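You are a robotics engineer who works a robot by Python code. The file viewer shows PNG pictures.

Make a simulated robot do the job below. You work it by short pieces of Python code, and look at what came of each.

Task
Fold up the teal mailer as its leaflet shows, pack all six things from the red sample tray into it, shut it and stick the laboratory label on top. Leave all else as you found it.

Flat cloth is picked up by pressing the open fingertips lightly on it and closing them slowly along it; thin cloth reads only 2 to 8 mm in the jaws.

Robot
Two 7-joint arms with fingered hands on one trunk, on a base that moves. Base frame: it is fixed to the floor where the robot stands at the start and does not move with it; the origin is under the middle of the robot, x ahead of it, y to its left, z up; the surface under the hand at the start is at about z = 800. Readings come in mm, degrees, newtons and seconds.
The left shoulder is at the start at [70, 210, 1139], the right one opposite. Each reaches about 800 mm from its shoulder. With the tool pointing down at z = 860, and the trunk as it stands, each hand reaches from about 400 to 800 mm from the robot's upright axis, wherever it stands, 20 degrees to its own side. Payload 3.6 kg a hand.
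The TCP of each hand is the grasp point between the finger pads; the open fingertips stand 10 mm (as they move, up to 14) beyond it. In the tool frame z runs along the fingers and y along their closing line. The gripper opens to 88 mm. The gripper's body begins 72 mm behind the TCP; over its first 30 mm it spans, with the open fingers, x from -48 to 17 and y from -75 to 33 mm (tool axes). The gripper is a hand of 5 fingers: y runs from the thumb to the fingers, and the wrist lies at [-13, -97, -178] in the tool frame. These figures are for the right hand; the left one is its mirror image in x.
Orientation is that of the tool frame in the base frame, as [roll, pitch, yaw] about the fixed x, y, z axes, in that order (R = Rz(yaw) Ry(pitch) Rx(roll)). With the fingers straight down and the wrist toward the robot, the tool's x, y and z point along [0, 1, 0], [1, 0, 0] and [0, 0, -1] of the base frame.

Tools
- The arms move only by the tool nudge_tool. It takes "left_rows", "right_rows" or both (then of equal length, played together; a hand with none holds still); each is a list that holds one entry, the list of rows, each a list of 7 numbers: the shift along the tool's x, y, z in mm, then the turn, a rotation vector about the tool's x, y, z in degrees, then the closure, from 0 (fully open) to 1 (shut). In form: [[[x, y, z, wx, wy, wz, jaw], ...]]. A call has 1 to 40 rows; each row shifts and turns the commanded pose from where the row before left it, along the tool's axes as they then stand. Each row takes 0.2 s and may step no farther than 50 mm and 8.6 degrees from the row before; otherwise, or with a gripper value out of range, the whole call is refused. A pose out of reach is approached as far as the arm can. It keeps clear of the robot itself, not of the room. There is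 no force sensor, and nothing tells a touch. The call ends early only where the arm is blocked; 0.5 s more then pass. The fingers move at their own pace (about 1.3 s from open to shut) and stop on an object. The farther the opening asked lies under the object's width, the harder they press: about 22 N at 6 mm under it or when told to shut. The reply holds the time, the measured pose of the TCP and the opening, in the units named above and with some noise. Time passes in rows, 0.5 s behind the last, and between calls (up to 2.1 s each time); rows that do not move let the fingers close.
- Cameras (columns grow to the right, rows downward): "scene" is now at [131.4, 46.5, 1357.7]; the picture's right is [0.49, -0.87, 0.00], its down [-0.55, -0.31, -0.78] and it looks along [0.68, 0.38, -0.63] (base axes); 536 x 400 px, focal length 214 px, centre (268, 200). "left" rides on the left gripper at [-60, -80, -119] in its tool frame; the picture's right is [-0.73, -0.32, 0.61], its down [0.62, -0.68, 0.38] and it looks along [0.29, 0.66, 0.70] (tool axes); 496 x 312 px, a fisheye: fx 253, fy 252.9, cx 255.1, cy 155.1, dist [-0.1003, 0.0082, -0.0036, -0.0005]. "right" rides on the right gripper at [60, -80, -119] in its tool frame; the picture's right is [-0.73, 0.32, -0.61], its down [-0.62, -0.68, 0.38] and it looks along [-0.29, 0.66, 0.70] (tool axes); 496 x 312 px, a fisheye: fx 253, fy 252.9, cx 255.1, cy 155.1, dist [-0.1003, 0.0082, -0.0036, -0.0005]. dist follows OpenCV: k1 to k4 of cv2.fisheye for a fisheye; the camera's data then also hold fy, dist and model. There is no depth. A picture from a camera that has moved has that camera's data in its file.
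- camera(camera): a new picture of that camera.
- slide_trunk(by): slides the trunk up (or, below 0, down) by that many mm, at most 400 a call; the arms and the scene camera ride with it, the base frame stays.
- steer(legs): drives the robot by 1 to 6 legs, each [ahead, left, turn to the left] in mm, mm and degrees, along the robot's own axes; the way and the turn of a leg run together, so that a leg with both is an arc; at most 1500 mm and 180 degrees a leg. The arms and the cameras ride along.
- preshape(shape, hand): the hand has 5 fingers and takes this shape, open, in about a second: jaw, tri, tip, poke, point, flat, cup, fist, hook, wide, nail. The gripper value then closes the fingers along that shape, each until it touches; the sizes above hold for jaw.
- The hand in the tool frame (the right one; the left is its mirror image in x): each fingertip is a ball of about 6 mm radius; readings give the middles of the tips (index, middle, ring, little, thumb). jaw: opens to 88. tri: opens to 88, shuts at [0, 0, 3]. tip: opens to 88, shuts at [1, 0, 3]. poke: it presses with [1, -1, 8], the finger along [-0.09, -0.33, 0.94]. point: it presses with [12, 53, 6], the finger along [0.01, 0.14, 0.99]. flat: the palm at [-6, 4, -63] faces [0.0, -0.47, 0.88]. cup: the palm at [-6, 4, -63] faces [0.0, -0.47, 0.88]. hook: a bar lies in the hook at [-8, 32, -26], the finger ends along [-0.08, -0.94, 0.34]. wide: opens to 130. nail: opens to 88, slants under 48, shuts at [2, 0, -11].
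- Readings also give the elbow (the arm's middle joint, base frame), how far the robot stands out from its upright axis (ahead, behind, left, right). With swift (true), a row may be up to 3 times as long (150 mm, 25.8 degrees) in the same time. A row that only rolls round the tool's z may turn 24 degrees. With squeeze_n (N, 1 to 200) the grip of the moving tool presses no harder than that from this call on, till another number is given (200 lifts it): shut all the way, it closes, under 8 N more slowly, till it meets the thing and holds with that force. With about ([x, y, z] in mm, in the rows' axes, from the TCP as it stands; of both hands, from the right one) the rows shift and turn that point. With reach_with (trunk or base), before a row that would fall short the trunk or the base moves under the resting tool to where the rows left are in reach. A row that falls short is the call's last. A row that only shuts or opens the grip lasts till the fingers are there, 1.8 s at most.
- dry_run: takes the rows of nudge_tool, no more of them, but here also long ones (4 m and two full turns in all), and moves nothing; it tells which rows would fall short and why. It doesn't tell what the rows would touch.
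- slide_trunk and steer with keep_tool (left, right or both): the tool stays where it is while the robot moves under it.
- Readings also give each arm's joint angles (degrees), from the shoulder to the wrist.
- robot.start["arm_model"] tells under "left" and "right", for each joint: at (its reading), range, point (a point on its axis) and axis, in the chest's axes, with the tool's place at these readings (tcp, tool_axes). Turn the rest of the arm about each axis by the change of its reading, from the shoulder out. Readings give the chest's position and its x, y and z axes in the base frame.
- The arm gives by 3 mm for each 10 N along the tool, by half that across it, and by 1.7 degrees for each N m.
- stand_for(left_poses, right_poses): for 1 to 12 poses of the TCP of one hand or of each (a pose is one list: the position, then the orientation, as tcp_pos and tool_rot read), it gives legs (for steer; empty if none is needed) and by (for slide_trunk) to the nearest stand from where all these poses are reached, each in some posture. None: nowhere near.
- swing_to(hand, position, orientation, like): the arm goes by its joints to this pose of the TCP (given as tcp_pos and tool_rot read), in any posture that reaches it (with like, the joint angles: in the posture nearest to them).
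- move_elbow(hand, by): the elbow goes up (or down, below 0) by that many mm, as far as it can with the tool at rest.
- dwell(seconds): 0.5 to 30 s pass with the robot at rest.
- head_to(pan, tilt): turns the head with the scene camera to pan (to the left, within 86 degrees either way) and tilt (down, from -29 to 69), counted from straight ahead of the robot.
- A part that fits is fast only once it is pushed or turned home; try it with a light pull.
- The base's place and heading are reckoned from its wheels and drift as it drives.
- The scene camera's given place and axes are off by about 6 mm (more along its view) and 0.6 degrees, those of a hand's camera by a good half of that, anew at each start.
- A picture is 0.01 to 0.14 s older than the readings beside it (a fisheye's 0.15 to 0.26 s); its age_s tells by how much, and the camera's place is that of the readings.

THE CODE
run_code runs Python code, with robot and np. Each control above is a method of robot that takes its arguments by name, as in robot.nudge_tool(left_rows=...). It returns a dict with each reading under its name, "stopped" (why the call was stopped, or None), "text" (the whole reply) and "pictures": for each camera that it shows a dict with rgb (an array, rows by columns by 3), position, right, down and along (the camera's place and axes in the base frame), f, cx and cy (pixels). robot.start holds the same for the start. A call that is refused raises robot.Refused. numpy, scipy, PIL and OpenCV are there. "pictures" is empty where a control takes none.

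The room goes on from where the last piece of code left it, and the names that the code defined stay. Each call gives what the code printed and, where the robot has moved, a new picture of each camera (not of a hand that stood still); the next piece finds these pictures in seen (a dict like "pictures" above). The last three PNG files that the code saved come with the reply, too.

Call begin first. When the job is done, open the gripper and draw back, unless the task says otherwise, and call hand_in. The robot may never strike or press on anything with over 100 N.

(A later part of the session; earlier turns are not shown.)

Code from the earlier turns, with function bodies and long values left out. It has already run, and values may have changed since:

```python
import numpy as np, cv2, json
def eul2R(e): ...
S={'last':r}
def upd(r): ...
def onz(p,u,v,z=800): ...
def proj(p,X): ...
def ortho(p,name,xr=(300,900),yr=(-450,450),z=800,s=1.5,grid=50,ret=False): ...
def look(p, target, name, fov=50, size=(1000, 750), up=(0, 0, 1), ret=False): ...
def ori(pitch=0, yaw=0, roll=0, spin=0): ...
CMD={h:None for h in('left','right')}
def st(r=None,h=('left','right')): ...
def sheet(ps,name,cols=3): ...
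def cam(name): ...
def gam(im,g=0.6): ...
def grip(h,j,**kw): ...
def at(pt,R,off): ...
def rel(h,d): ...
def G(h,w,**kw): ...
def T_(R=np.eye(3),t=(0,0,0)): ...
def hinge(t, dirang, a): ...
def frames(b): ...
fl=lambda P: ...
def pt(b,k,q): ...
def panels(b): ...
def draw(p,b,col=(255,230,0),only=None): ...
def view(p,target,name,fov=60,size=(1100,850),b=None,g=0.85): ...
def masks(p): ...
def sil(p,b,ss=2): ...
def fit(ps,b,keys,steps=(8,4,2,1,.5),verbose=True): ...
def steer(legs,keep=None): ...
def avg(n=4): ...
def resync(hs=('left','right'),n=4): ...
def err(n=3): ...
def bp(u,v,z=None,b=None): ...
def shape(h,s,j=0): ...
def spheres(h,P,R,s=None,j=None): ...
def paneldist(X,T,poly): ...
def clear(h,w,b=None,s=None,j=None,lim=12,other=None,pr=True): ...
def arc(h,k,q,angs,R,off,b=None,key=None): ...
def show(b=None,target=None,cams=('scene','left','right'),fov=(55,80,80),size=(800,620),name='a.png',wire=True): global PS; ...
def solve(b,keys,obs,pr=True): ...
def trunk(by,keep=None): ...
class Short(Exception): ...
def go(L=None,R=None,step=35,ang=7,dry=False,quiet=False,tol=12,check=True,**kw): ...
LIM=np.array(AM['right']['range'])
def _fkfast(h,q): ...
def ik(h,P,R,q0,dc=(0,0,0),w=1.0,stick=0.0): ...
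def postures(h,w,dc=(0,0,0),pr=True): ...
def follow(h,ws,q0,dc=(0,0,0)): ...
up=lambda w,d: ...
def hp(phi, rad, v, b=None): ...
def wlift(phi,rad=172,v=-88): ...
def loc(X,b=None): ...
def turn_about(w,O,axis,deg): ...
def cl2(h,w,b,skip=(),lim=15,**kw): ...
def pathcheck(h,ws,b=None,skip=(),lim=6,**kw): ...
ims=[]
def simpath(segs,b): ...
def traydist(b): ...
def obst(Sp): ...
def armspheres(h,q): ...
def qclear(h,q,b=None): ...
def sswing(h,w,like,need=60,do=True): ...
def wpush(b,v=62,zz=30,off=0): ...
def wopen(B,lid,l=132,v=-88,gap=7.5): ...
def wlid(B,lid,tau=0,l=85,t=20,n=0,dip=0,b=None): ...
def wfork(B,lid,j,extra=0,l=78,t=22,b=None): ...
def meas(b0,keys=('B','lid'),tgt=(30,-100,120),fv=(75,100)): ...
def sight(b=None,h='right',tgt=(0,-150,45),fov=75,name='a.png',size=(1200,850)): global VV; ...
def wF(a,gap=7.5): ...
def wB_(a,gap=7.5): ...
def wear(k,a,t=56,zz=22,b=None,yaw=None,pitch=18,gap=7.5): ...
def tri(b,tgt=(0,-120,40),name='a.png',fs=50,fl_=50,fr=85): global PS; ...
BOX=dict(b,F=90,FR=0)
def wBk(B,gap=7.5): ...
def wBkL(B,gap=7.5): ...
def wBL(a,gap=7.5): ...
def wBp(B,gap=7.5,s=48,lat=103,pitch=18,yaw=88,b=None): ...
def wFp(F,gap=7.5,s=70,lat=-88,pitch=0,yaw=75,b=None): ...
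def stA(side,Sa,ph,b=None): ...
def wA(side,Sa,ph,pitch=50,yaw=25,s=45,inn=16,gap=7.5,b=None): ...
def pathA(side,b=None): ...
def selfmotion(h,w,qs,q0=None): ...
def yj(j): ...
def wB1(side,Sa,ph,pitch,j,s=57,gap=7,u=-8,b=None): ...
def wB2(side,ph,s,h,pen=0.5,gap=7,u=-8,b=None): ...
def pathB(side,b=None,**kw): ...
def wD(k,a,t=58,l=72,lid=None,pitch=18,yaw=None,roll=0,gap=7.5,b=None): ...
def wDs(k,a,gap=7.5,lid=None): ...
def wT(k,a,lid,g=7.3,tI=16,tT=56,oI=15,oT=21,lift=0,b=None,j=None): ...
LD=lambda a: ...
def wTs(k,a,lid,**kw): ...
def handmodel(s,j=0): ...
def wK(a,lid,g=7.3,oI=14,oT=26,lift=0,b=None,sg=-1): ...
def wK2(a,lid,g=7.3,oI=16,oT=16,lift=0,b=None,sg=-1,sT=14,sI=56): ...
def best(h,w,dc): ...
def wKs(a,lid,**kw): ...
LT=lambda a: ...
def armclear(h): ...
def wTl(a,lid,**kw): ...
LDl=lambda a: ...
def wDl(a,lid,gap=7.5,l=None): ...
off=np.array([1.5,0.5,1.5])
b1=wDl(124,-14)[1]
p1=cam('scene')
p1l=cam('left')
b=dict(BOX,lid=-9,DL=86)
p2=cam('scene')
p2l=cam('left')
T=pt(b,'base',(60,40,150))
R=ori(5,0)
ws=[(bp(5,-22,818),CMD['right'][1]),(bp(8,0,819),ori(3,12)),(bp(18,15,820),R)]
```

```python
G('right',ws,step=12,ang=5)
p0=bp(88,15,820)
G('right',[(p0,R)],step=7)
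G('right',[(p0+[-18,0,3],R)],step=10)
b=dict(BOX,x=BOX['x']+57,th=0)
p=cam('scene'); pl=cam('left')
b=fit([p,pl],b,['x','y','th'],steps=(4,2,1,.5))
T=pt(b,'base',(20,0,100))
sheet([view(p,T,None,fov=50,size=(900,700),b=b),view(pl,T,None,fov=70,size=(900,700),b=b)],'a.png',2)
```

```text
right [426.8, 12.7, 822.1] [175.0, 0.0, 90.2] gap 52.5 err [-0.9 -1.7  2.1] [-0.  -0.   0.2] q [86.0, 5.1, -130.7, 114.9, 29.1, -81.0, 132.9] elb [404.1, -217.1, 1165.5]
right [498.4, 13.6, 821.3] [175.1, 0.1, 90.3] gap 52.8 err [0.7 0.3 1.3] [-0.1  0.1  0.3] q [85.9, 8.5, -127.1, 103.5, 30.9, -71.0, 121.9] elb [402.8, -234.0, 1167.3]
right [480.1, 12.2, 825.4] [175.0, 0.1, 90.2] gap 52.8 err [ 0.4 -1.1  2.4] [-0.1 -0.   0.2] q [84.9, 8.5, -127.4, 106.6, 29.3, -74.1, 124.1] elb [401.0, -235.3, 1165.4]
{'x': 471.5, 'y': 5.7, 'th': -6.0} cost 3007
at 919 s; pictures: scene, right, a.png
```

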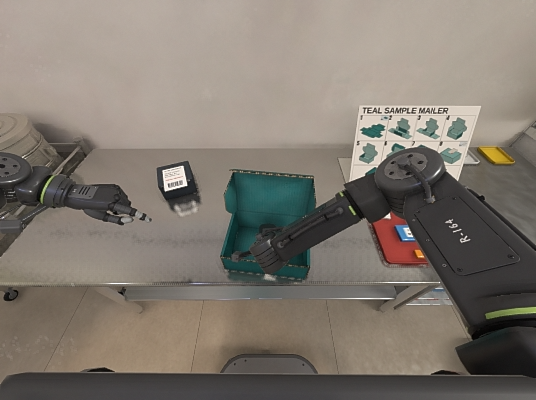

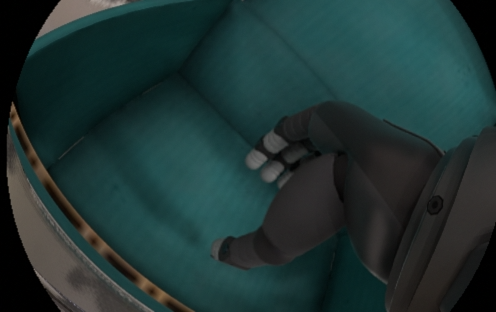

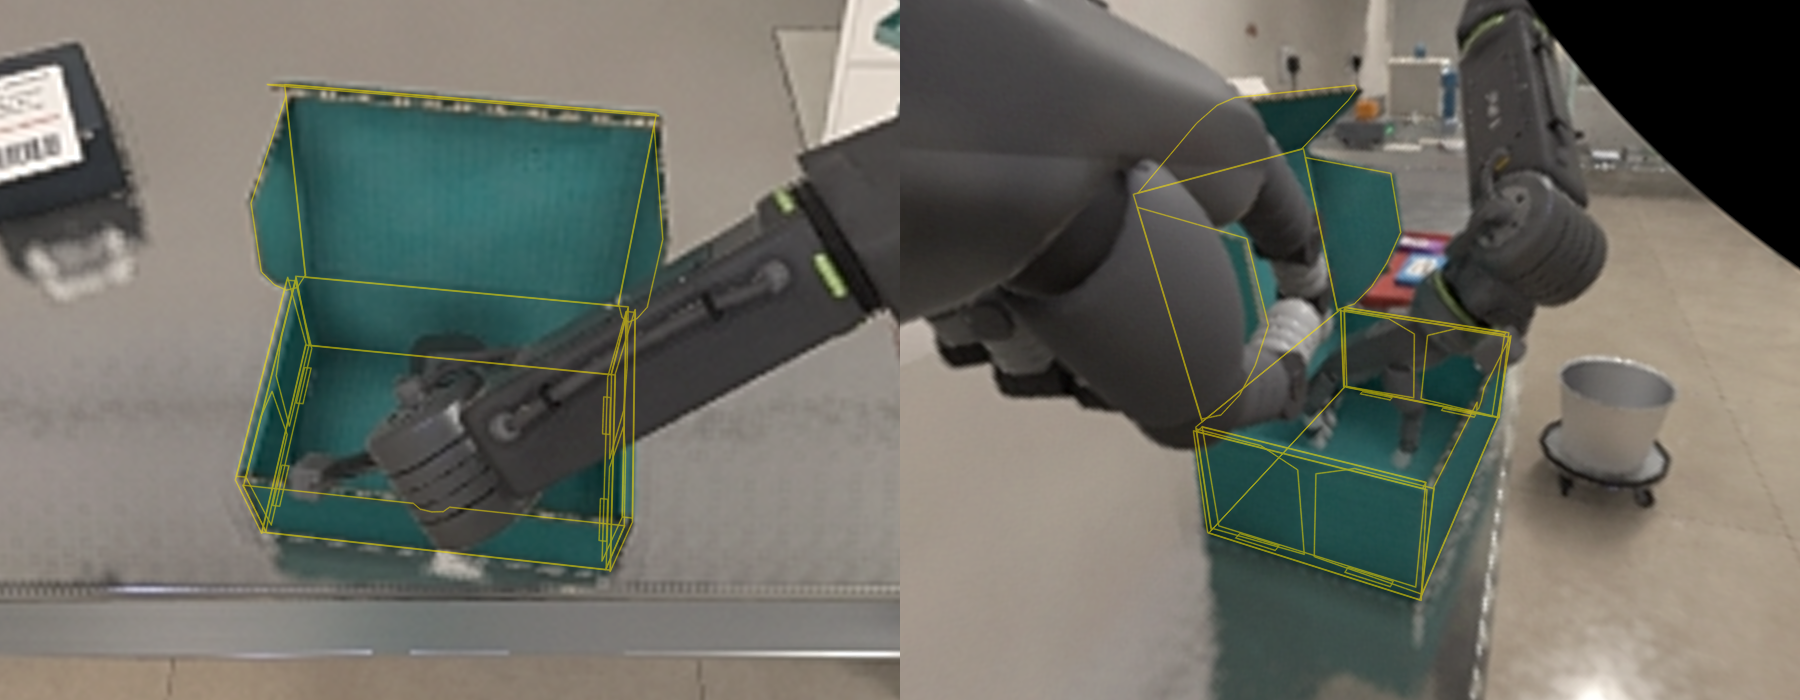

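```python
BOX.update(x=471.5,y=5.7,th=-6.0)
R=CMD['right'][1]
ws=[(bp(0,5,850),R),(bp(-12,0,915),ori(5,5)),(bp(-45,-30,960),ori(5,10)),(np.array([400,-200,980.]),ori(5,10))]
pathcheck('right',ws,BOX,lim=10)
print(LIM)
G('right',ws,dry=True)
G('left',[(np.array([330,350,1060.]),CMD['left'][1])],dry=True)
```

```text
right path 25 steps; worst []
[[ -66.  170.]
 [ -23.  147.]
 [-147.  147.]
 [   2.  144.]
 [-164.  164.]
 [ -81.   81.]
 [-172.  172.]]
11 rows: ['right hand would fall short: row 8, 9, 10, 11 (row 8: joint 4 at its end (1 is at the shoulder); short by 22.0 mm and 0.0 degrees; the last pose is in reach with the trunk moved by 100.0 mm; with reach_with the robot looks for a place from which the rows are in reach)']
4 rows: ['every row is in reach']
at 919 s; pictures: scene
```

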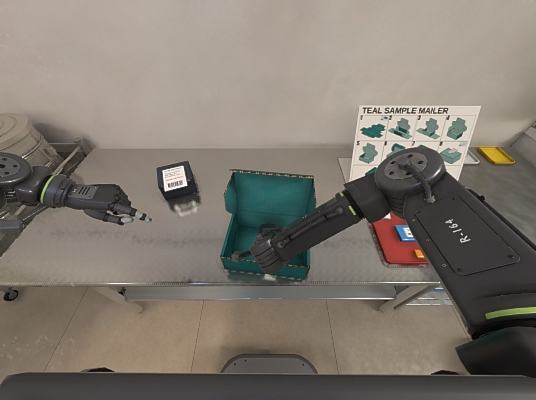

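```python
G('right',ws[:2],step=20)
print(armclear('right'))
G('left',[(np.array([350,380,1020.]),CMD['left'][1])])
trunk(60)
st()
b=BOX; p=cam('scene'); pl=cam('left'); pr=cam('right')
T=pt(b,'base',(20,0,100))
sheet([view(p,T,None,fov=50,size=(800,620),b=b),view(pl,T,None,fov=70,size=(800,620),b=b),view(pr,pt(b,'base',(20,0,0)),None,fov=90,size=(800,620),b=b)],'a.png',2)
```

```text
right [460.2, 7.5, 916.2] [175.0, -0.1, 94.8] gap 52.8 err [0.6 0.5 1.2] [ 0.1  0.  -0.2] q [100.1, 12.1, -125.0, 121.8, 38.2, -74.7, 122.8] elb [400.1, -255.3, 1249.2]
{'box': 128}
left [343.8, 376.9, 1017.8] [162.1, -0.4, 6.0] gap 80.5 err [-6.2 -3.1 -2.2] [ 0.1 -0.4  1. ] q [81.6, 104.5, -93.1, 108.2, 144.8, -75.0, -94.2] elb [50.0, 511.2, 1218.9]
chest [29.2, -0.6, 1270.3] None
left [343.4, 377.0, 1078.0] [162.1, -0.4, 6.0] gap 80.5 err [0. 0. 0.] [0. 0. 0.] q [83.5, 104.5, -94.5, 108.1, 144.4, -75.5, -93.8] elb [51.7, 513.3, 1276.0]
right [460.3, 6.5, 975.1] [175.0, -0.1, 94.8] gap 52.8 err [0. 0. 0.] [0. 0. 0.] q [100.2, 12.0, -125.1, 121.7, 38.4, -74.5, 122.7] elb [401.4, -255.8, 1305.3]
at 923 s; pictures: scene, right, left, a.png
```

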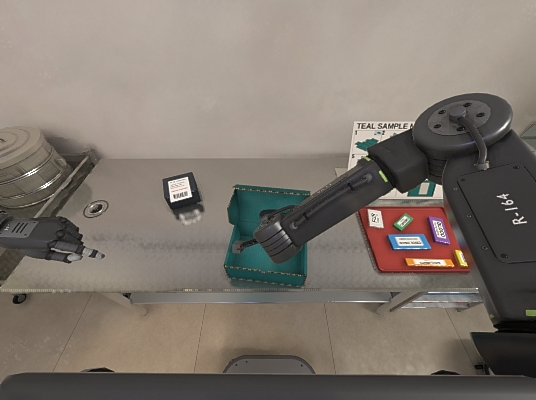

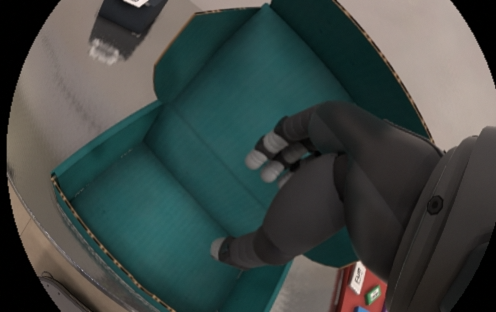

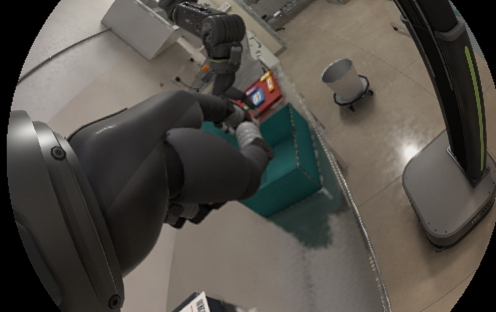

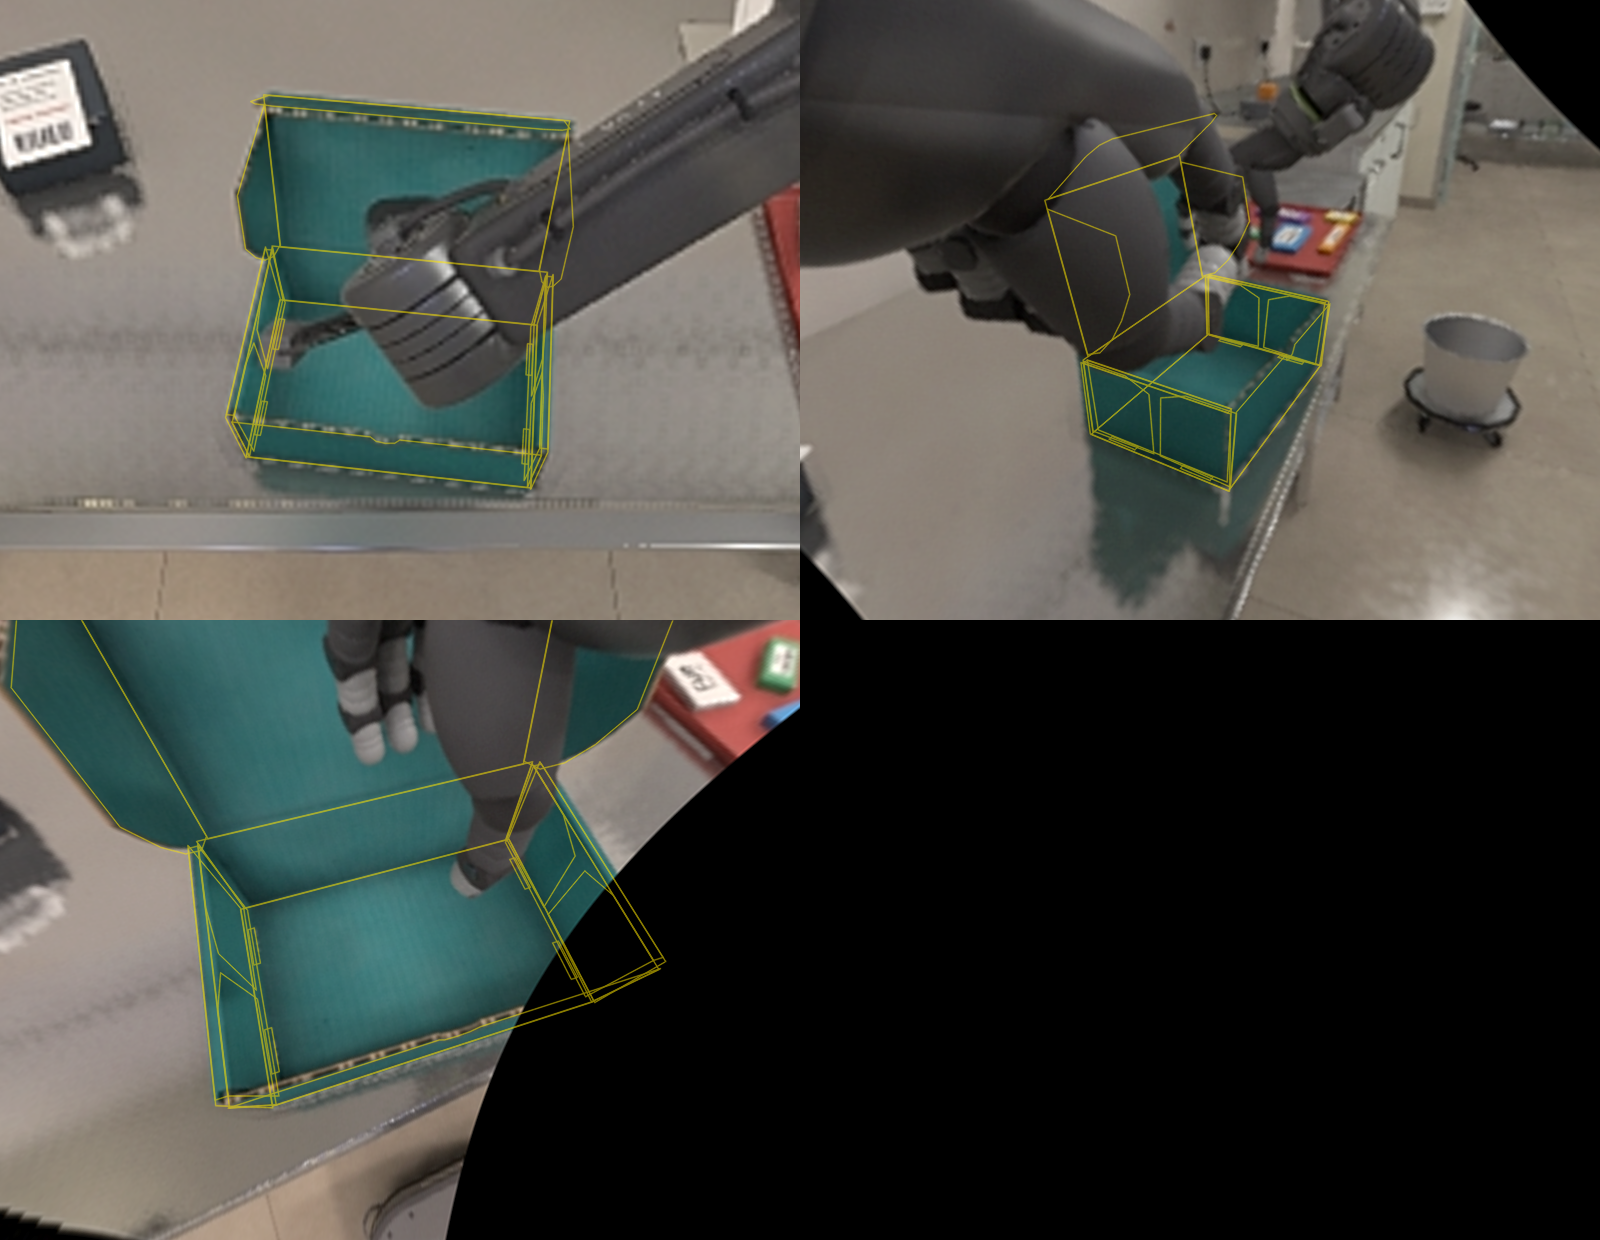

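```python
steer([[-60,0,0]])
ws=[(np.array([412,-100,960.]),ori(5,5)),(np.array([415,-260,950.]),ori(3,0)),(np.array([440,-430,940.]),ori(0,0))]
pathcheck('right',ws,BOX,lim=15)
G('right',ws,dry=True)
```

```text
base [-33.8, -3.3, -0.1] None
left [285.6, 378.6, 1077.9] [162.1, -0.3, 6.1] gap 80.5 err [0. 0. 0.] [0. 0. 0.] q [83.6, 104.5, -94.4, 108.2, 144.4, -75.6, -93.5] elb [-8.9, 513.5, 1273.5]
right [402.0, 7.4, 976.0] [175.1, 0.0, 94.9] gap 52.8 err [0. 0. 0.] [0. 0. 0.] q [100.3, 12.2, -125.0, 121.8, 38.5, -74.5, 122.6] elb [340.1, -251.1, 1306.1]
right path 31 steps; worst []
14 rows: ['every row is in reach']
at 925 s; pictures: scene, right, left
```

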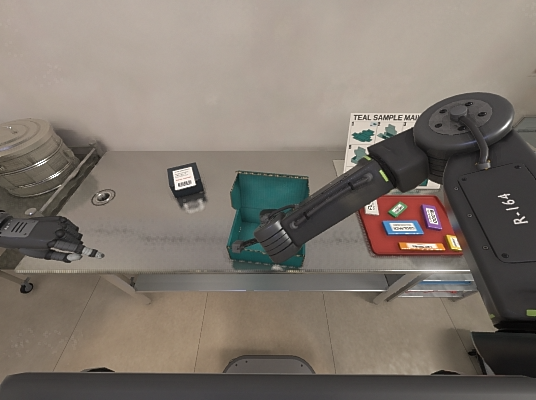

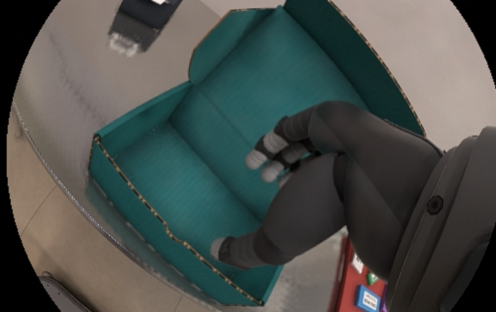

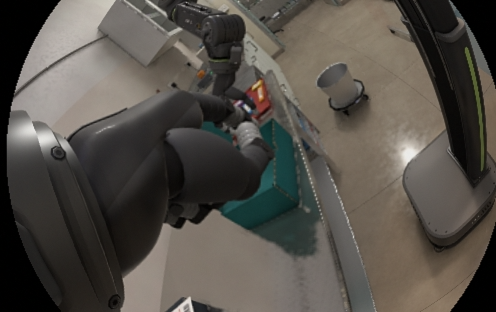

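```python
G('right',ws)
print({k:v for k,v in S['last'].items() if 'stand' in k or 'robot' in k})
```

```text
right [440.4, -428.2, 939.3] [179.8, -0.1, 90.1] gap 52.8 err [ 0.4  1.8 -0.7] [ 0.1 -0.2  0.1] q [95.5, 84.2, -124.1, 105.3, 54.8, -30.2, 42.8] elb [94.2, -516.0, 1255.1]
{'robot x, y, heading': [-33.8, -3.3, -0.1], 'stands out': [531.0, 267.0, 589.0, 575.0]}
at 929 s; pictures: scene, right
```

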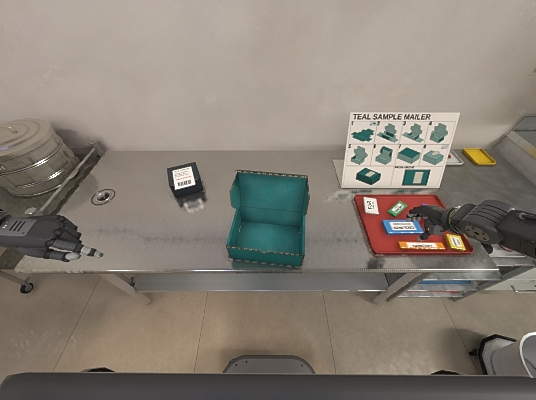

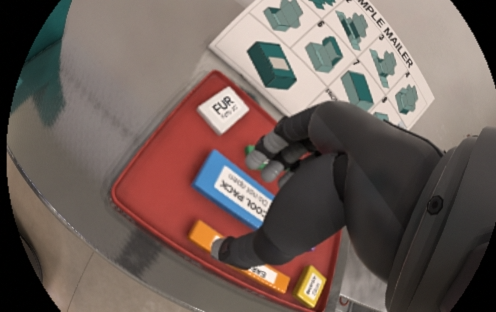

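```python
p=cam('scene'); print('bucket',onz(p,482,350,30).round(),onz(p,470,372,30).round())
TP=[cam('right')]
for P in[(470,-560,940),(500,-670,950)]:
    G('right',[(np.array(P,float),ori(0,0))]); robot.dwell(seconds=0.5); TP.append(cam('right'))
ims=[ortho(q,None,xr=(390,700),yr=(-710,-330),z=818,s=2.2,ret=True) for q in TP+[p]]
sheet(ims,'a.png',2)
```

```text
bucket [  234. -1182.    30.] [  138. -1058.    30.]
right [468.7, -559.8, 939.0] [179.8, -0.2, 90.1] gap 52.8 err [-1.3  0.2 -1. ] [ 0.2 -0.2  0.1] q [89.5, 79.7, -119.0, 74.2, 110.3, -25.2, -16.7] elb [115.5, -511.7, 1252.6]
['right hand would fall short: row 4 (row 4: the arm is stretched; short by 11.0 mm and 0.0 degrees; the last pose is in reach with the trunk moved by -50.0 mm; with reach_with the robot looks for a place from which the rows are in reach)']
Traceback (most recent call last):
  File "code187", line 4, in <module>
    G('right',[(np.array(P,float),ori(0,0))]); robot.dwell(seconds=0.5); TP.append(cam('right'))
    ~^^^^^^^^^^^^^^^^^^^^^^^^^^^^^^^^^^^^^^^^
  File "code16", line 13, in G
    def G(h,w,**kw): return go(**{('L' if h=='left' else 'R'):w},**kw)
                            ~~^^^^^^^^^^^^^^^^^^^^^^^^^^^^^^^^^^^^^^^^
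  File "code40", line 14, in go
    print([l for l in d['text'].split('\n') if 'fingertips' not in l]); raise Short('dry run fails at chunk %d'%s)
                                                                        ^^^^^^^^^^^^^^^^^^^^^^^^^^^^^^^^^^^^^^^^^^
Short: dry run fails at chunk 0
at 931 s; pictures: scene, right
```

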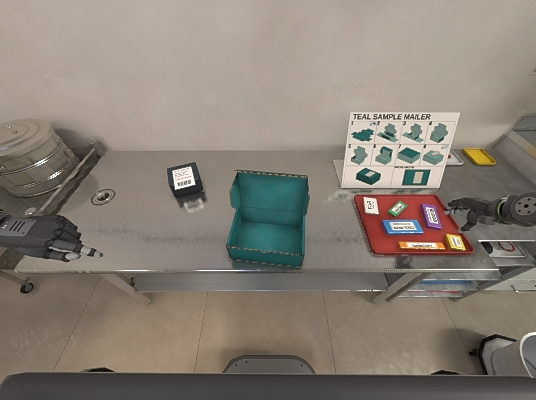

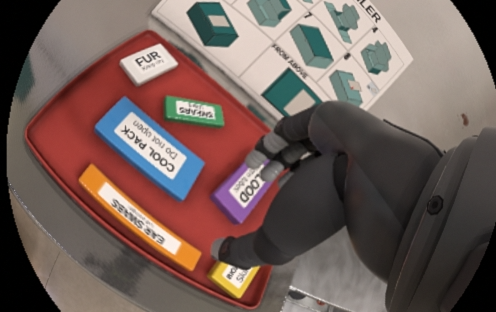

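```python
steer([[30,-250,0]],keep='right')
TP=[cam('right')]
for P in[(500,-670,950),(560,-500,950)]:
    G('right',[(np.array(P,float),ori(0,0))]); robot.dwell(seconds=0.5); TP.append(cam('right'))
    if P[0]==500: p=cam('scene')
ims=[ortho(q,None,xr=(390,700),yr=(-710,-330),z=818,s=2.2,ret=True) for q in TP+[p]]
sheet(ims,'a.png',2)
```

```text
base [3.2, -256.3, -0.1] None
left [314.9, 121.0, 1078.1] [162.1, -0.4, 6.1] gap 80.5 err [0. 0. 0.] [0. 0. 0.] q [84.0, 104.5, -94.8, 108.0, 144.3, -75.7, -93.6] elb [20.7, 256.4, 1273.4]
right [470.8, -564.4, 939.0] [179.8, -0.1, 90.1] gap 52.8 err [ 0.8 -4.4 -1. ] [ 0.1 -0.2  0.1] q [88.8, 73.3, -119.3, 118.5, 33.6, -44.8, 73.6] elb [183.6, -753.8, 1252.9]
right [500.8, -672.8, 947.5] [179.8, -0.2, 90.2] gap 52.8 err [ 0.8 -2.8 -2.5] [ 0.2 -0.2  0.2] q [92.4, 79.3, -119.6, 101.9, 56.9, -31.3, 43.4] elb [150.8, -764.8, 1258.5]
right [562.8, -504.5, 950.4] [179.8, -0.1, 90.1] gap 52.8 err [ 2.8 -4.5  0.4] [ 0.1 -0.2  0.1] q [88.6, 54.3, -114.3, 102.4, 43.8, -46.4, 72.7] elb [270.2, -701.4, 1251.8]
at 942 s; pictures: scene, right, left, a.png
```

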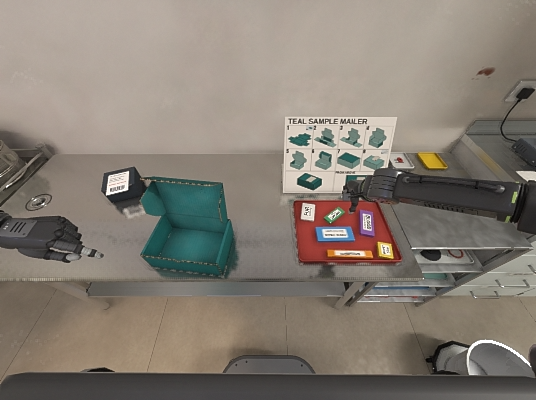

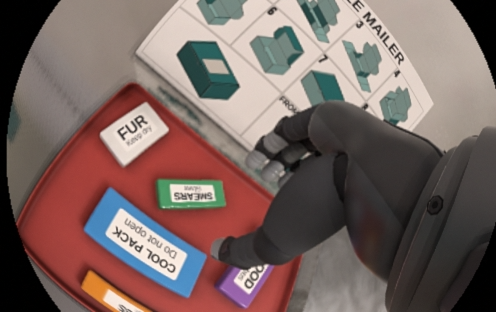

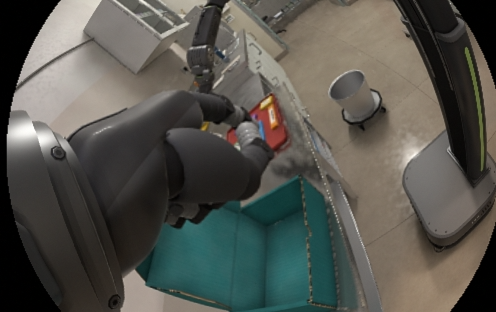

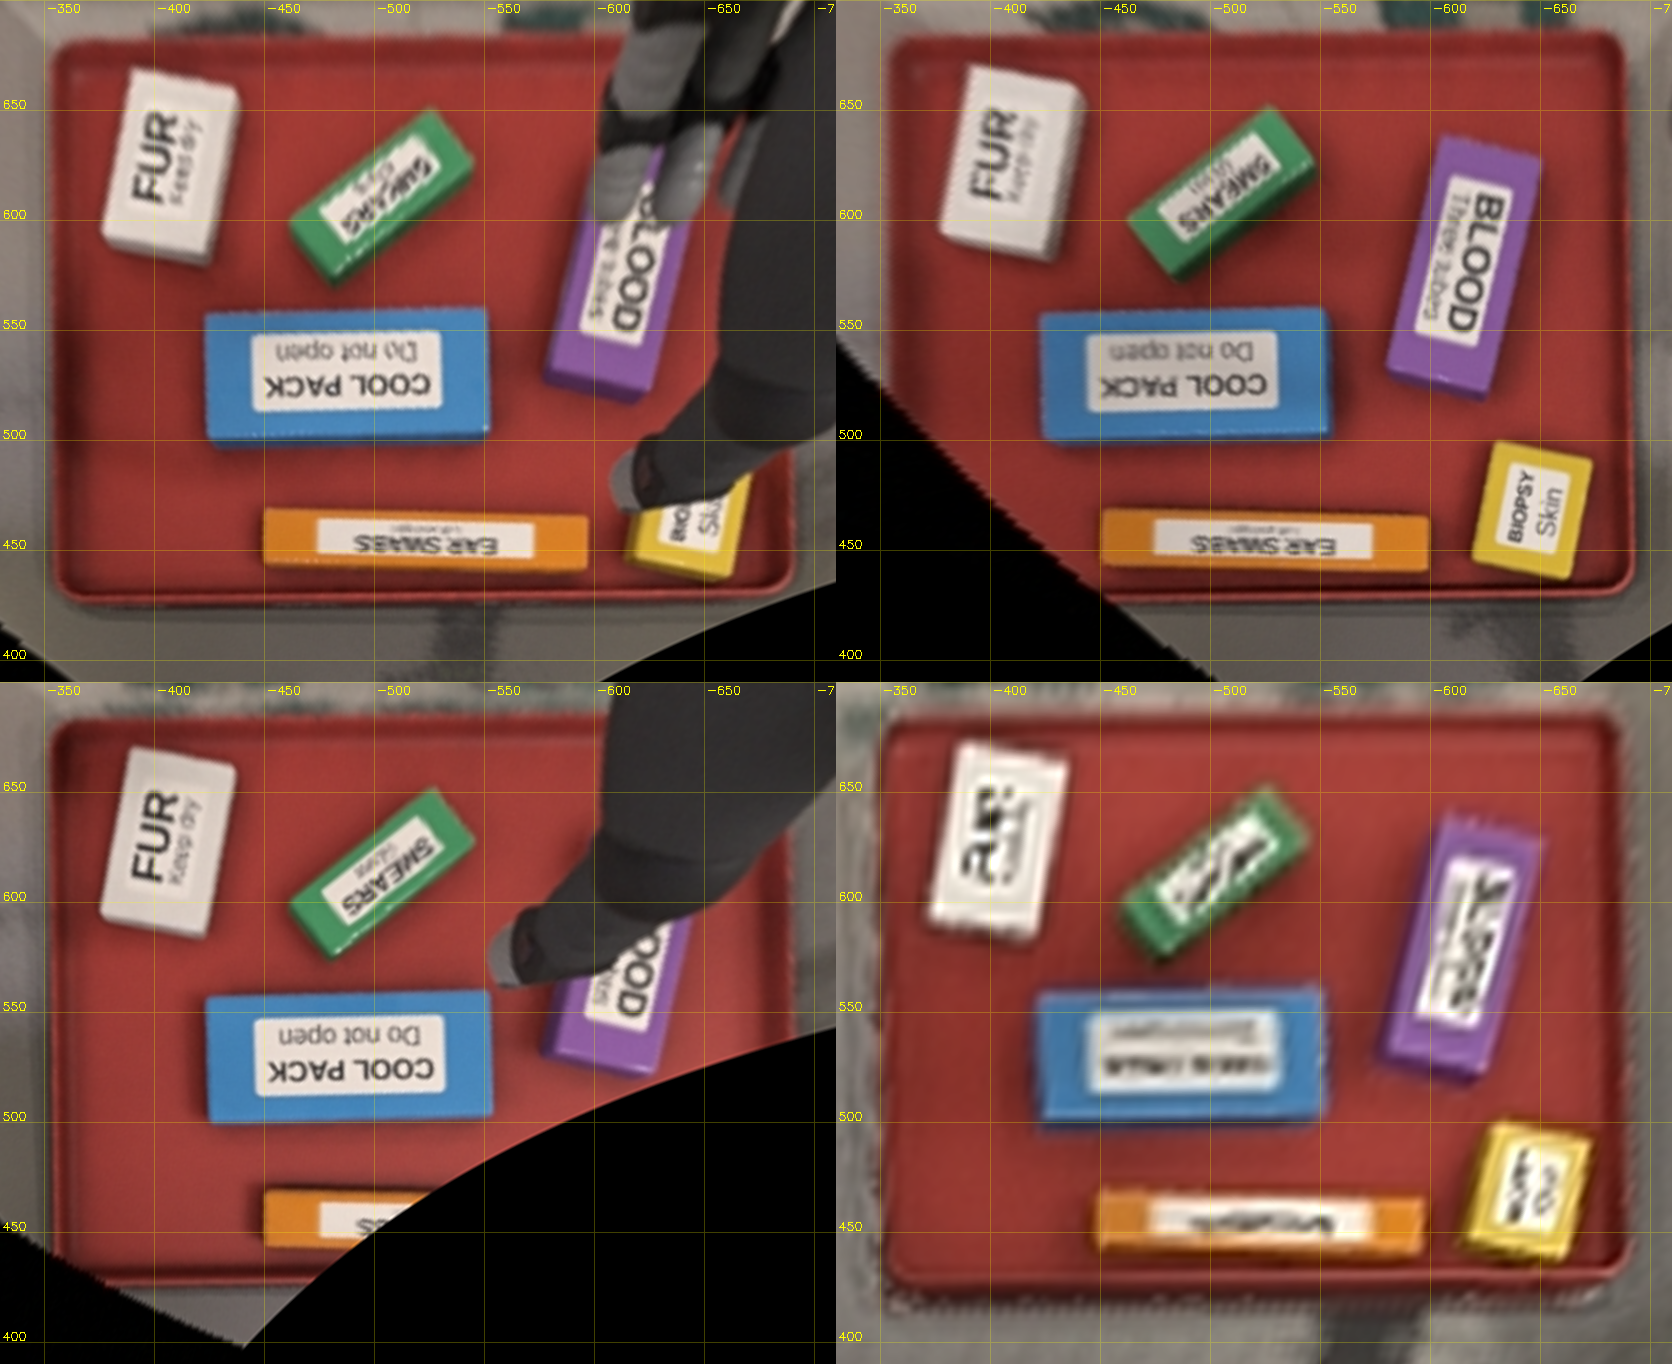

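```python
IT={'COOL':dict(c=(530,-488),L=128,W=56,a=-89),'EAR':dict(c=(454.5,-523.5),L=147,W=25,a=-91),'FUR':dict(c=(627,-407),L=77,W=49,a=-10),
'SMEARS':dict(c=(613.5,-503.5),L=83,W=31,a=-50.6),'BLOOD':dict(c=(580.5,-615.7),L=109,W=46,a=-13),'BIOPSY':dict(c=(468,-646),L=55,W=45,a=-11)}
def patch(q,c,a,L,W,z,s=1.5):
    A,B=np.meshgrid(np.arange(-L/2,L/2,1/s),np.arange(-W/2,W/2,1/s)); ca,sa=np.cos(np.radians(a)),np.sin(np.radians(a))
    P=np.stack([c[0]+A*ca-B*sa,c[1]+A*sa+B*ca,np.full_like(A,z)],-1); uv=proj(q,P).astype(np.float32)
    return cv2.remap(np.ascontiguousarray(q['rgb']),uv[...,0],uv[...,1],cv2.INTER_CUBIC).astype(float)
def ncc(a,b):
    a=a.mean(2); b=b.mean(2); a=a-a.mean(); b=b-b.mean(); return (a*b).sum()/np.sqrt((a*a).sum()*(b*b).sum()+1e-9)
for k,it in IT.items():
    out=[]
    for i,j in[(0,1),(0,2),(1,2)]:
        zs=np.arange(806,836,0.5); sc=[ncc(patch(TP[i],it['c'],it['a'],it['L']*.85,it['W']*.85,z),patch(TP[j],it['c'],it['a'],it['L']*.85,it['W']*.85,z)) for z in zs]
        out.append((float(zs[np.argmax(sc)]),round(max(sc),2)))
    print(k,out)
print([np.round(q['position']) for q in TP])
sheet([view(TP[0],(445,-500,812),None,fov=40,size=(800,620)),view(TP[1],(445,-620,812),None,fov=40,size=(800,620)),view(TP[2],(630,-400,812),None,fov=40,size=(800,620)),view(TP[1],(590,-620,812),None,fov=40,size=(800,620))],'a.png',2)
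```

```text
COOL [(818.5, np.float64(0.97)), (821.5, np.float64(0.95)), (820.5, np.float64(0.96))]
EAR [(817.5, np.float64(0.95)), (819.5, np.float64(0.2)), (818.0, np.float64(0.09))]
FUR [(814.5, np.float64(0.9)), (815.0, np.float64(0.93)), (816.5, np.float64(0.91))]
SMEARS [(815.0, np.float64(0.91)), (818.5, np.float64(0.9)), (818.0, np.float64(0.91))]
BLOOD [(818.5, np.float64(0.74)), (825.5, np.float64(0.58)), (822.0, np.float64(0.36))]
BIOPSY [(835.5, np.float64(0.18)), (806.0, np.float64(0.0)), (806.0, np.float64(0.0))]
[array([ 393., -509., 1059.]), array([ 422., -618., 1068.]), array([ 483., -450., 1069.])]
at 942 s; pictures: a.png
```

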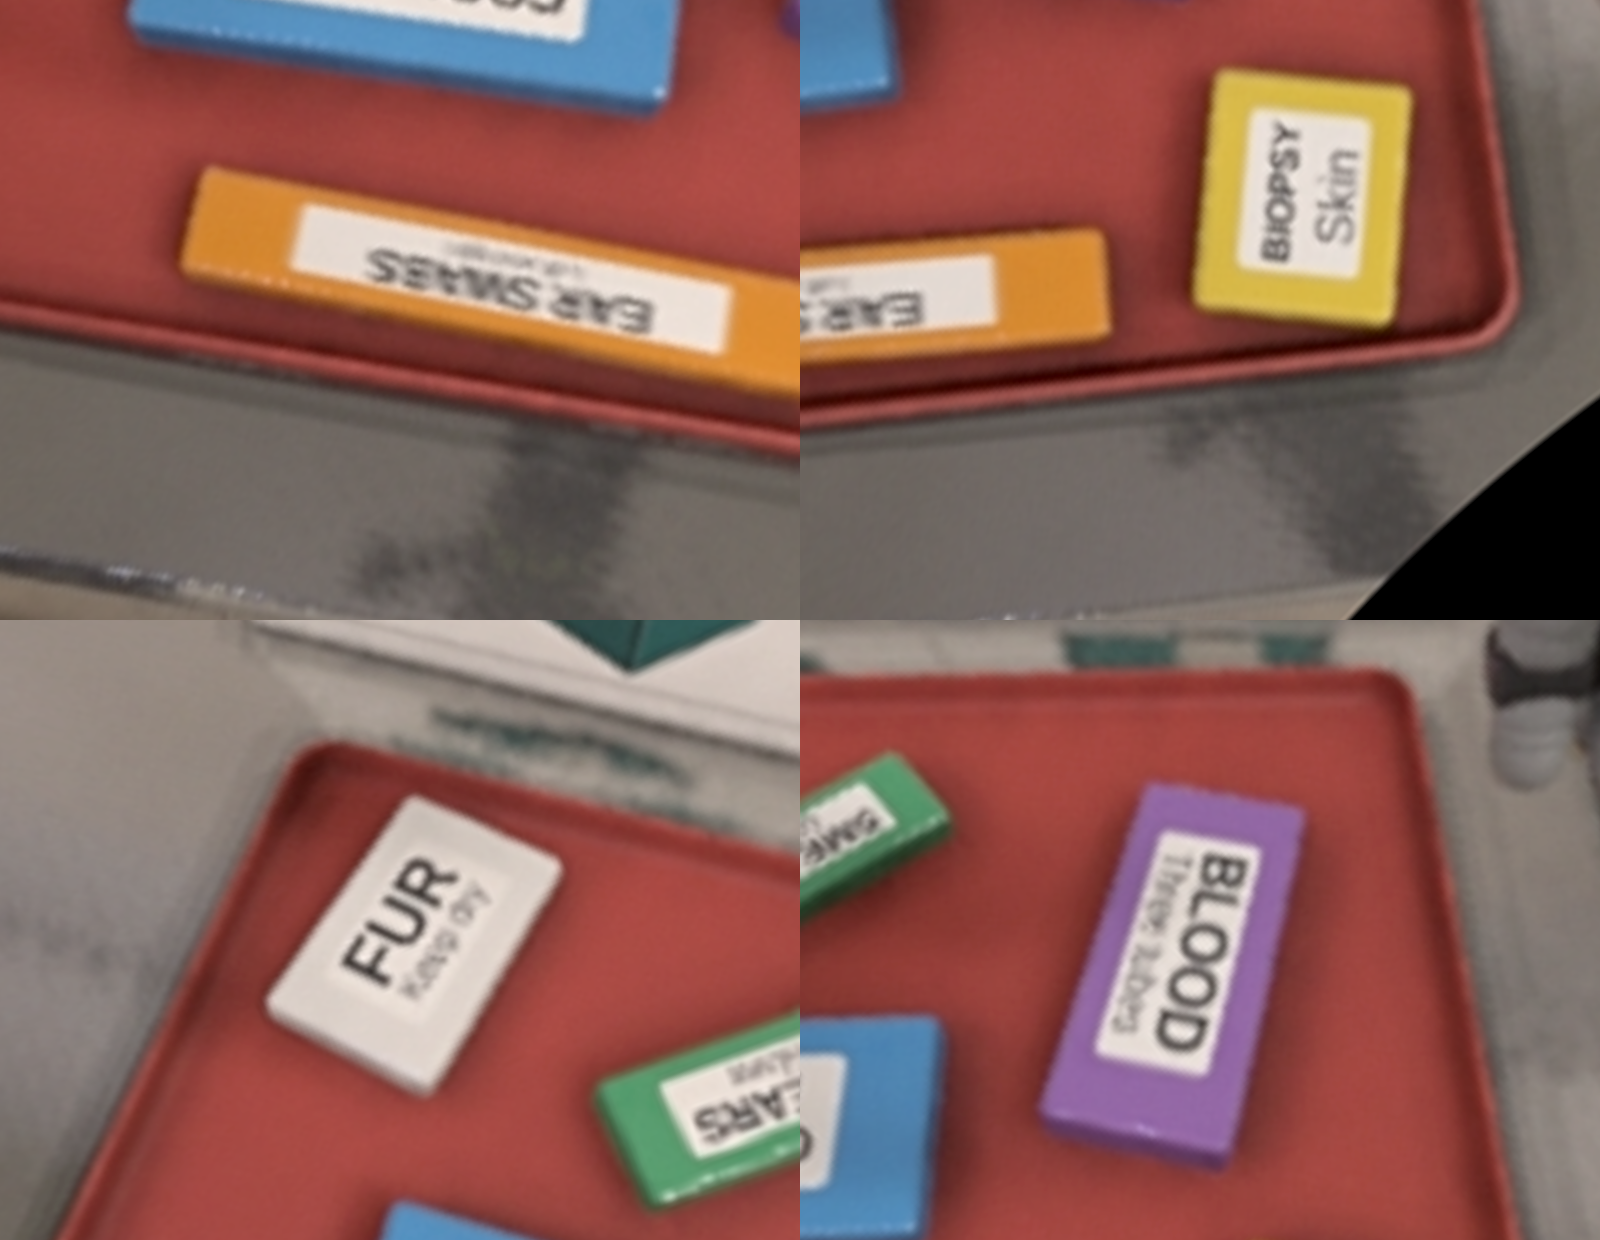

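```python
for k,h in dict(COOL=17,EAR=15,FUR=12,SMEARS=14,BLOOD=20,BIOPSY=15).items(): IT[k]['H']=h
for W in(25,31,46,56):
  j=1-(W+8)/88
  for z in(815,835):
    ok=[u for u in range(-60,61,2) if not cl2('right',(bp(u,0,z),ori(0,BOX['th'])),BOX,skip=('base','table'),lim=3,j=j,s='jaw')]
    okv=[v for v in range(-100,101,4) if not cl2('right',(bp(5,v,z),ori(0,BOX['th'])),BOX,skip=('base','table'),lim=3,j=j,s='jaw')]
    print(W,z,'u',ok[:1],ok[-1:],'v',okv[:1],okv[-1:], cl2('right',(bp(ok[0]-3,0,z),ori(0,BOX['th'])),BOX,skip=('base','table'),lim=3,j=j,s='jaw'))
```

```text
25 815 u [-28] [28] v [-60] [92] [(1.9, 'F', 'thb')]
25 835 u [-30] [28] v [-64] [96] [(1.0, 'F', 'thb')]
31 815 u [-28] [26] v [-60] [92] [(0.8, 'F', 'thb')]
31 835 u [-28] [26] v [-64] [96] [(2.0, 'F', 'thb')]
46 815 u [-26] [24] v [-60] [92] [(1.7, 'F', 'thb')]
46 835 u [-60] [24] v [-64] [96] []
56 815 u [-26] [22] v [-60] [92] [(1.0, 'F', 'thb'), (1.5, 'F', 'th')]
56 835 u [-60] [22] v [-64] [96] []
at 942 s; pictures: none, as the robot has not moved
```

```python
FLOOR=803
def jg(g): return 1-g/88.
def corners(it,z=None):
    ca,sa=np.cos(np.radians(it['a'])),np.sin(np.radians(it['a'])); z=it.get('z',FLOOR)+it['H'] if z is None else z
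    return np.array([[it['c'][0]+A*ca-B*sa,it['c'][1]+A*sa+B*ca,z] for A,B in[(it['L']/2,it['W']/2),(it['L']/2,-it['W']/2),(-it['L']/2,-it['W']/2),(-it['L']/2,it['W']/2)]])
def oview(p,c,z,its,r=90,s=4.5,tips=None):
    xr=(c[0]-r,c[0]+r); yr=(c[1]-r,c[1]+r); im=ortho(p,None,xr=xr,yr=yr,z=z,s=s,ret=True,grid=20).copy()
    f=lambda P:(int(round((yr[1]-P[1])*s)),int(round((xr[1]-P[0])*s)))
    for it in its: cv2.polylines(im,[np.array([f(q) for q in corners(it)])],True,(0,255,255),1)
    if tips is not None:
        for t in tips: cv2.circle(im,f(t),int(6*s),(255,0,255),1)
    return im
def tipsw(h):
    r=S['last']; return np.array(r[h+'_tcp_pos'])+np.array(r[h+'_fingertips'])@eul2R(r[h+'_tool_rot']).T
def pview(name,T,its,fov=60,size=(810,810)):
    p=cam(name) if isinstance(name,str) else name; q=look(p,T,None,fov=fov,size=size); im=gam(q['rgb'],.85).copy()
    for it in its: cv2.polylines(im,[np.round(proj(q,corners(it))).astype(np.int32)],True,(0,255,255),1)
    return im
it=IT['COOL']; R=ori(0,1)
G('right',[(np.array([528.5,-492,870]),R,jg(67)),(np.array([528.5,-492,838]),R)],step=25)
upd(robot.dwell(seconds=0.5)); p=cam('right'); print(tipsw('right').round(1))
sheet([oview(p,it['c'],FLOOR+it['H'],IT.values(),tips=tipsw('right')),pview('scene',(530,-490,820),IT.values(),fov=28)],'a.png',2)
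```

```text
right [530.6, -496.5, 837.2] [-179.9, 0.0, 91.2] gap 67.5 err [ 2.1 -4.5 -0.8] [-0.   0.1  0.2] q [72.4, 49.4, -114.6, 95.5, 23.8, -40.7, 87.1] elb [276.7, -684.9, 1194.7]
[[ 568.9 -490.7  834.8]
 [ 569.8 -505.3  834. ]
 [ 572.1 -519.8  838. ]
 [ 569.5 -531.3  849. ]
 [ 490.  -497.4  834.5]]
at 944 s; pictures: scene, right, a.png
```

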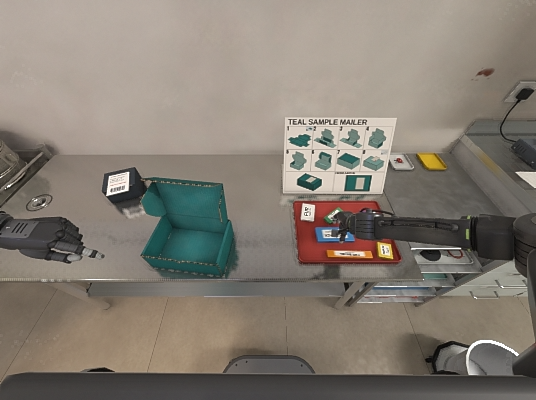

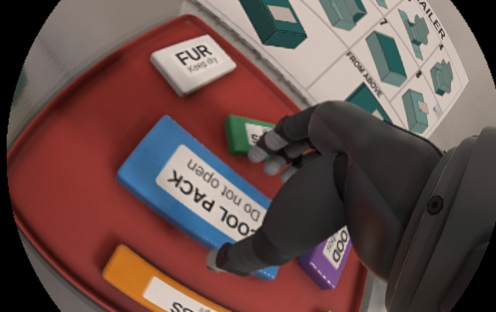

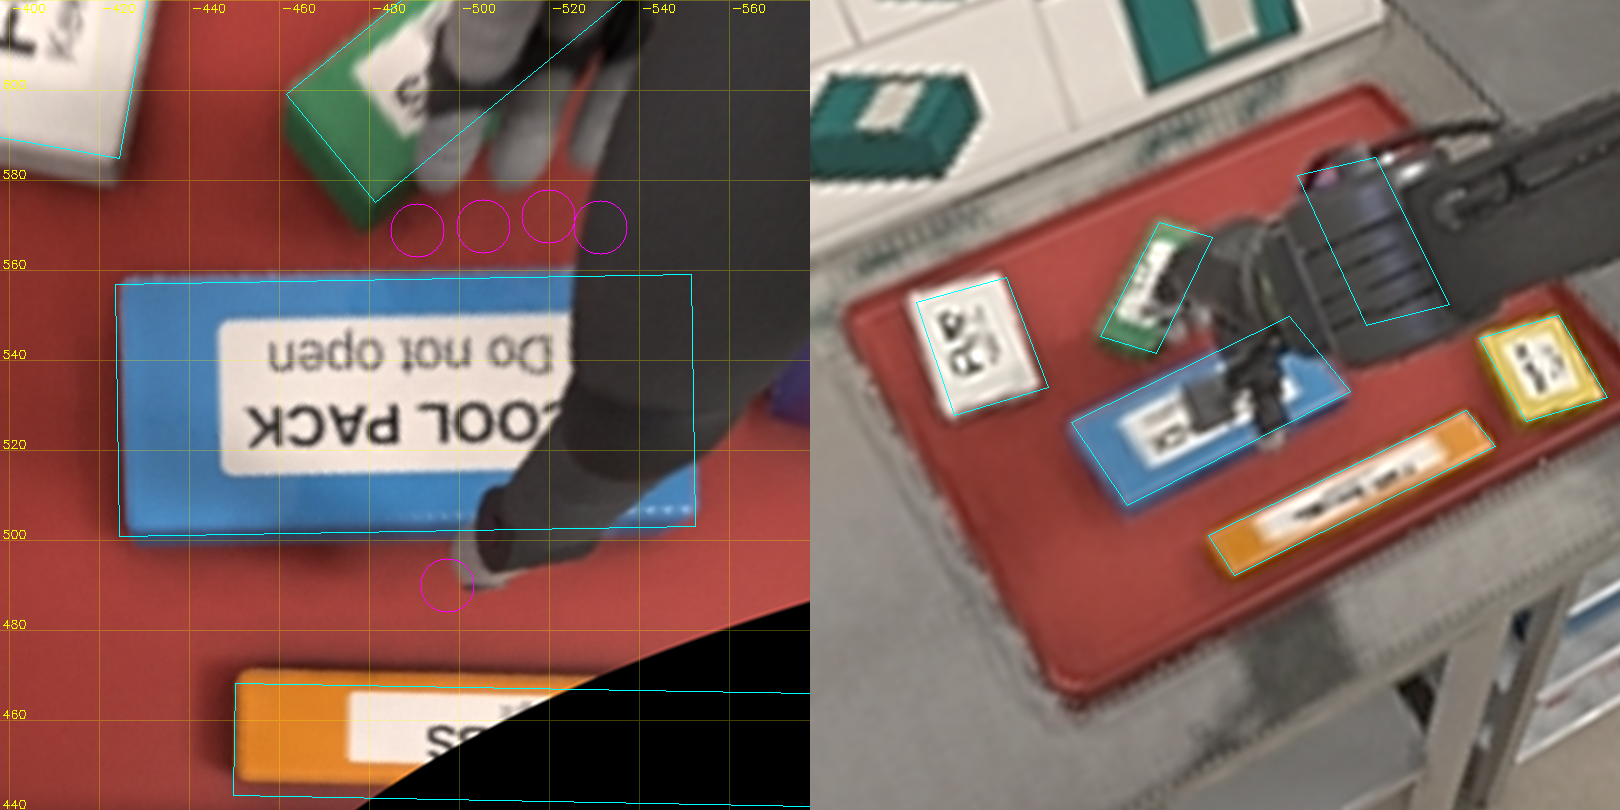

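```python
CMD['right']=(CMD['right'][0]+np.array([2,-4.5,0]),CMD['right'][1])
R=ori(0,1)
G('right',[(np.array([531.5,-493,824]),R),(np.array([531.5,-493,814.5]),R)],step=6)
r=grip('right',1,squeeze_n=14); r=upd(robot.dwell(seconds=0.5)); st(r,['right']); print(tipsw('right').round(1))
p1=cam('right')
G('right',[rel('right',(0,0,30))],step=8)
p2=cam('right')
sheet([pview(p1,(530,-490,820),[],fov=70),pview(p2,(530,-490,850),[],fov=70)],'a.png',2)
```

```text
right [531.9, -494.3, 815.1] [180.0, 0.0, 91.2] gap 67.5 err [ 0.4 -1.3  0.6] [ 0.  -0.   0.2] q [68.8, 47.2, -113.5, 91.5, 21.2, -39.2, 88.7] elb [276.4, -672.7, 1177.2]
right [531.4, -493.2, 815.1] [180.0, 0.1, 91.2] gap 52.1 err [-0.1 -0.2  0.6] [-0.1 -0.   0.2] q [68.7, 47.1, -113.5, 91.4, 21.0, -39.3, 88.8] elb [276.8, -675.4, 1177.0]
[[ 563.2 -487.5  811.5]
 [ 563.7 -501.6  812. ]
 [ 564.5 -515.5  815.5]
 [ 559.3 -528.2  825.6]
 [ 498.8 -492.7  812.6]]
right [532.9, -492.8, 844.6] [180.0, 0.1, 91.2] gap 52.1 err [1.4 0.2 0.1] [-0.1 -0.   0.2] q [74.3, 49.6, -115.5, 97.1, 24.9, -41.8, 87.0] elb [278.1, -684.7, 1196.9]
at 948 s; pictures: scene, right, a.png
```

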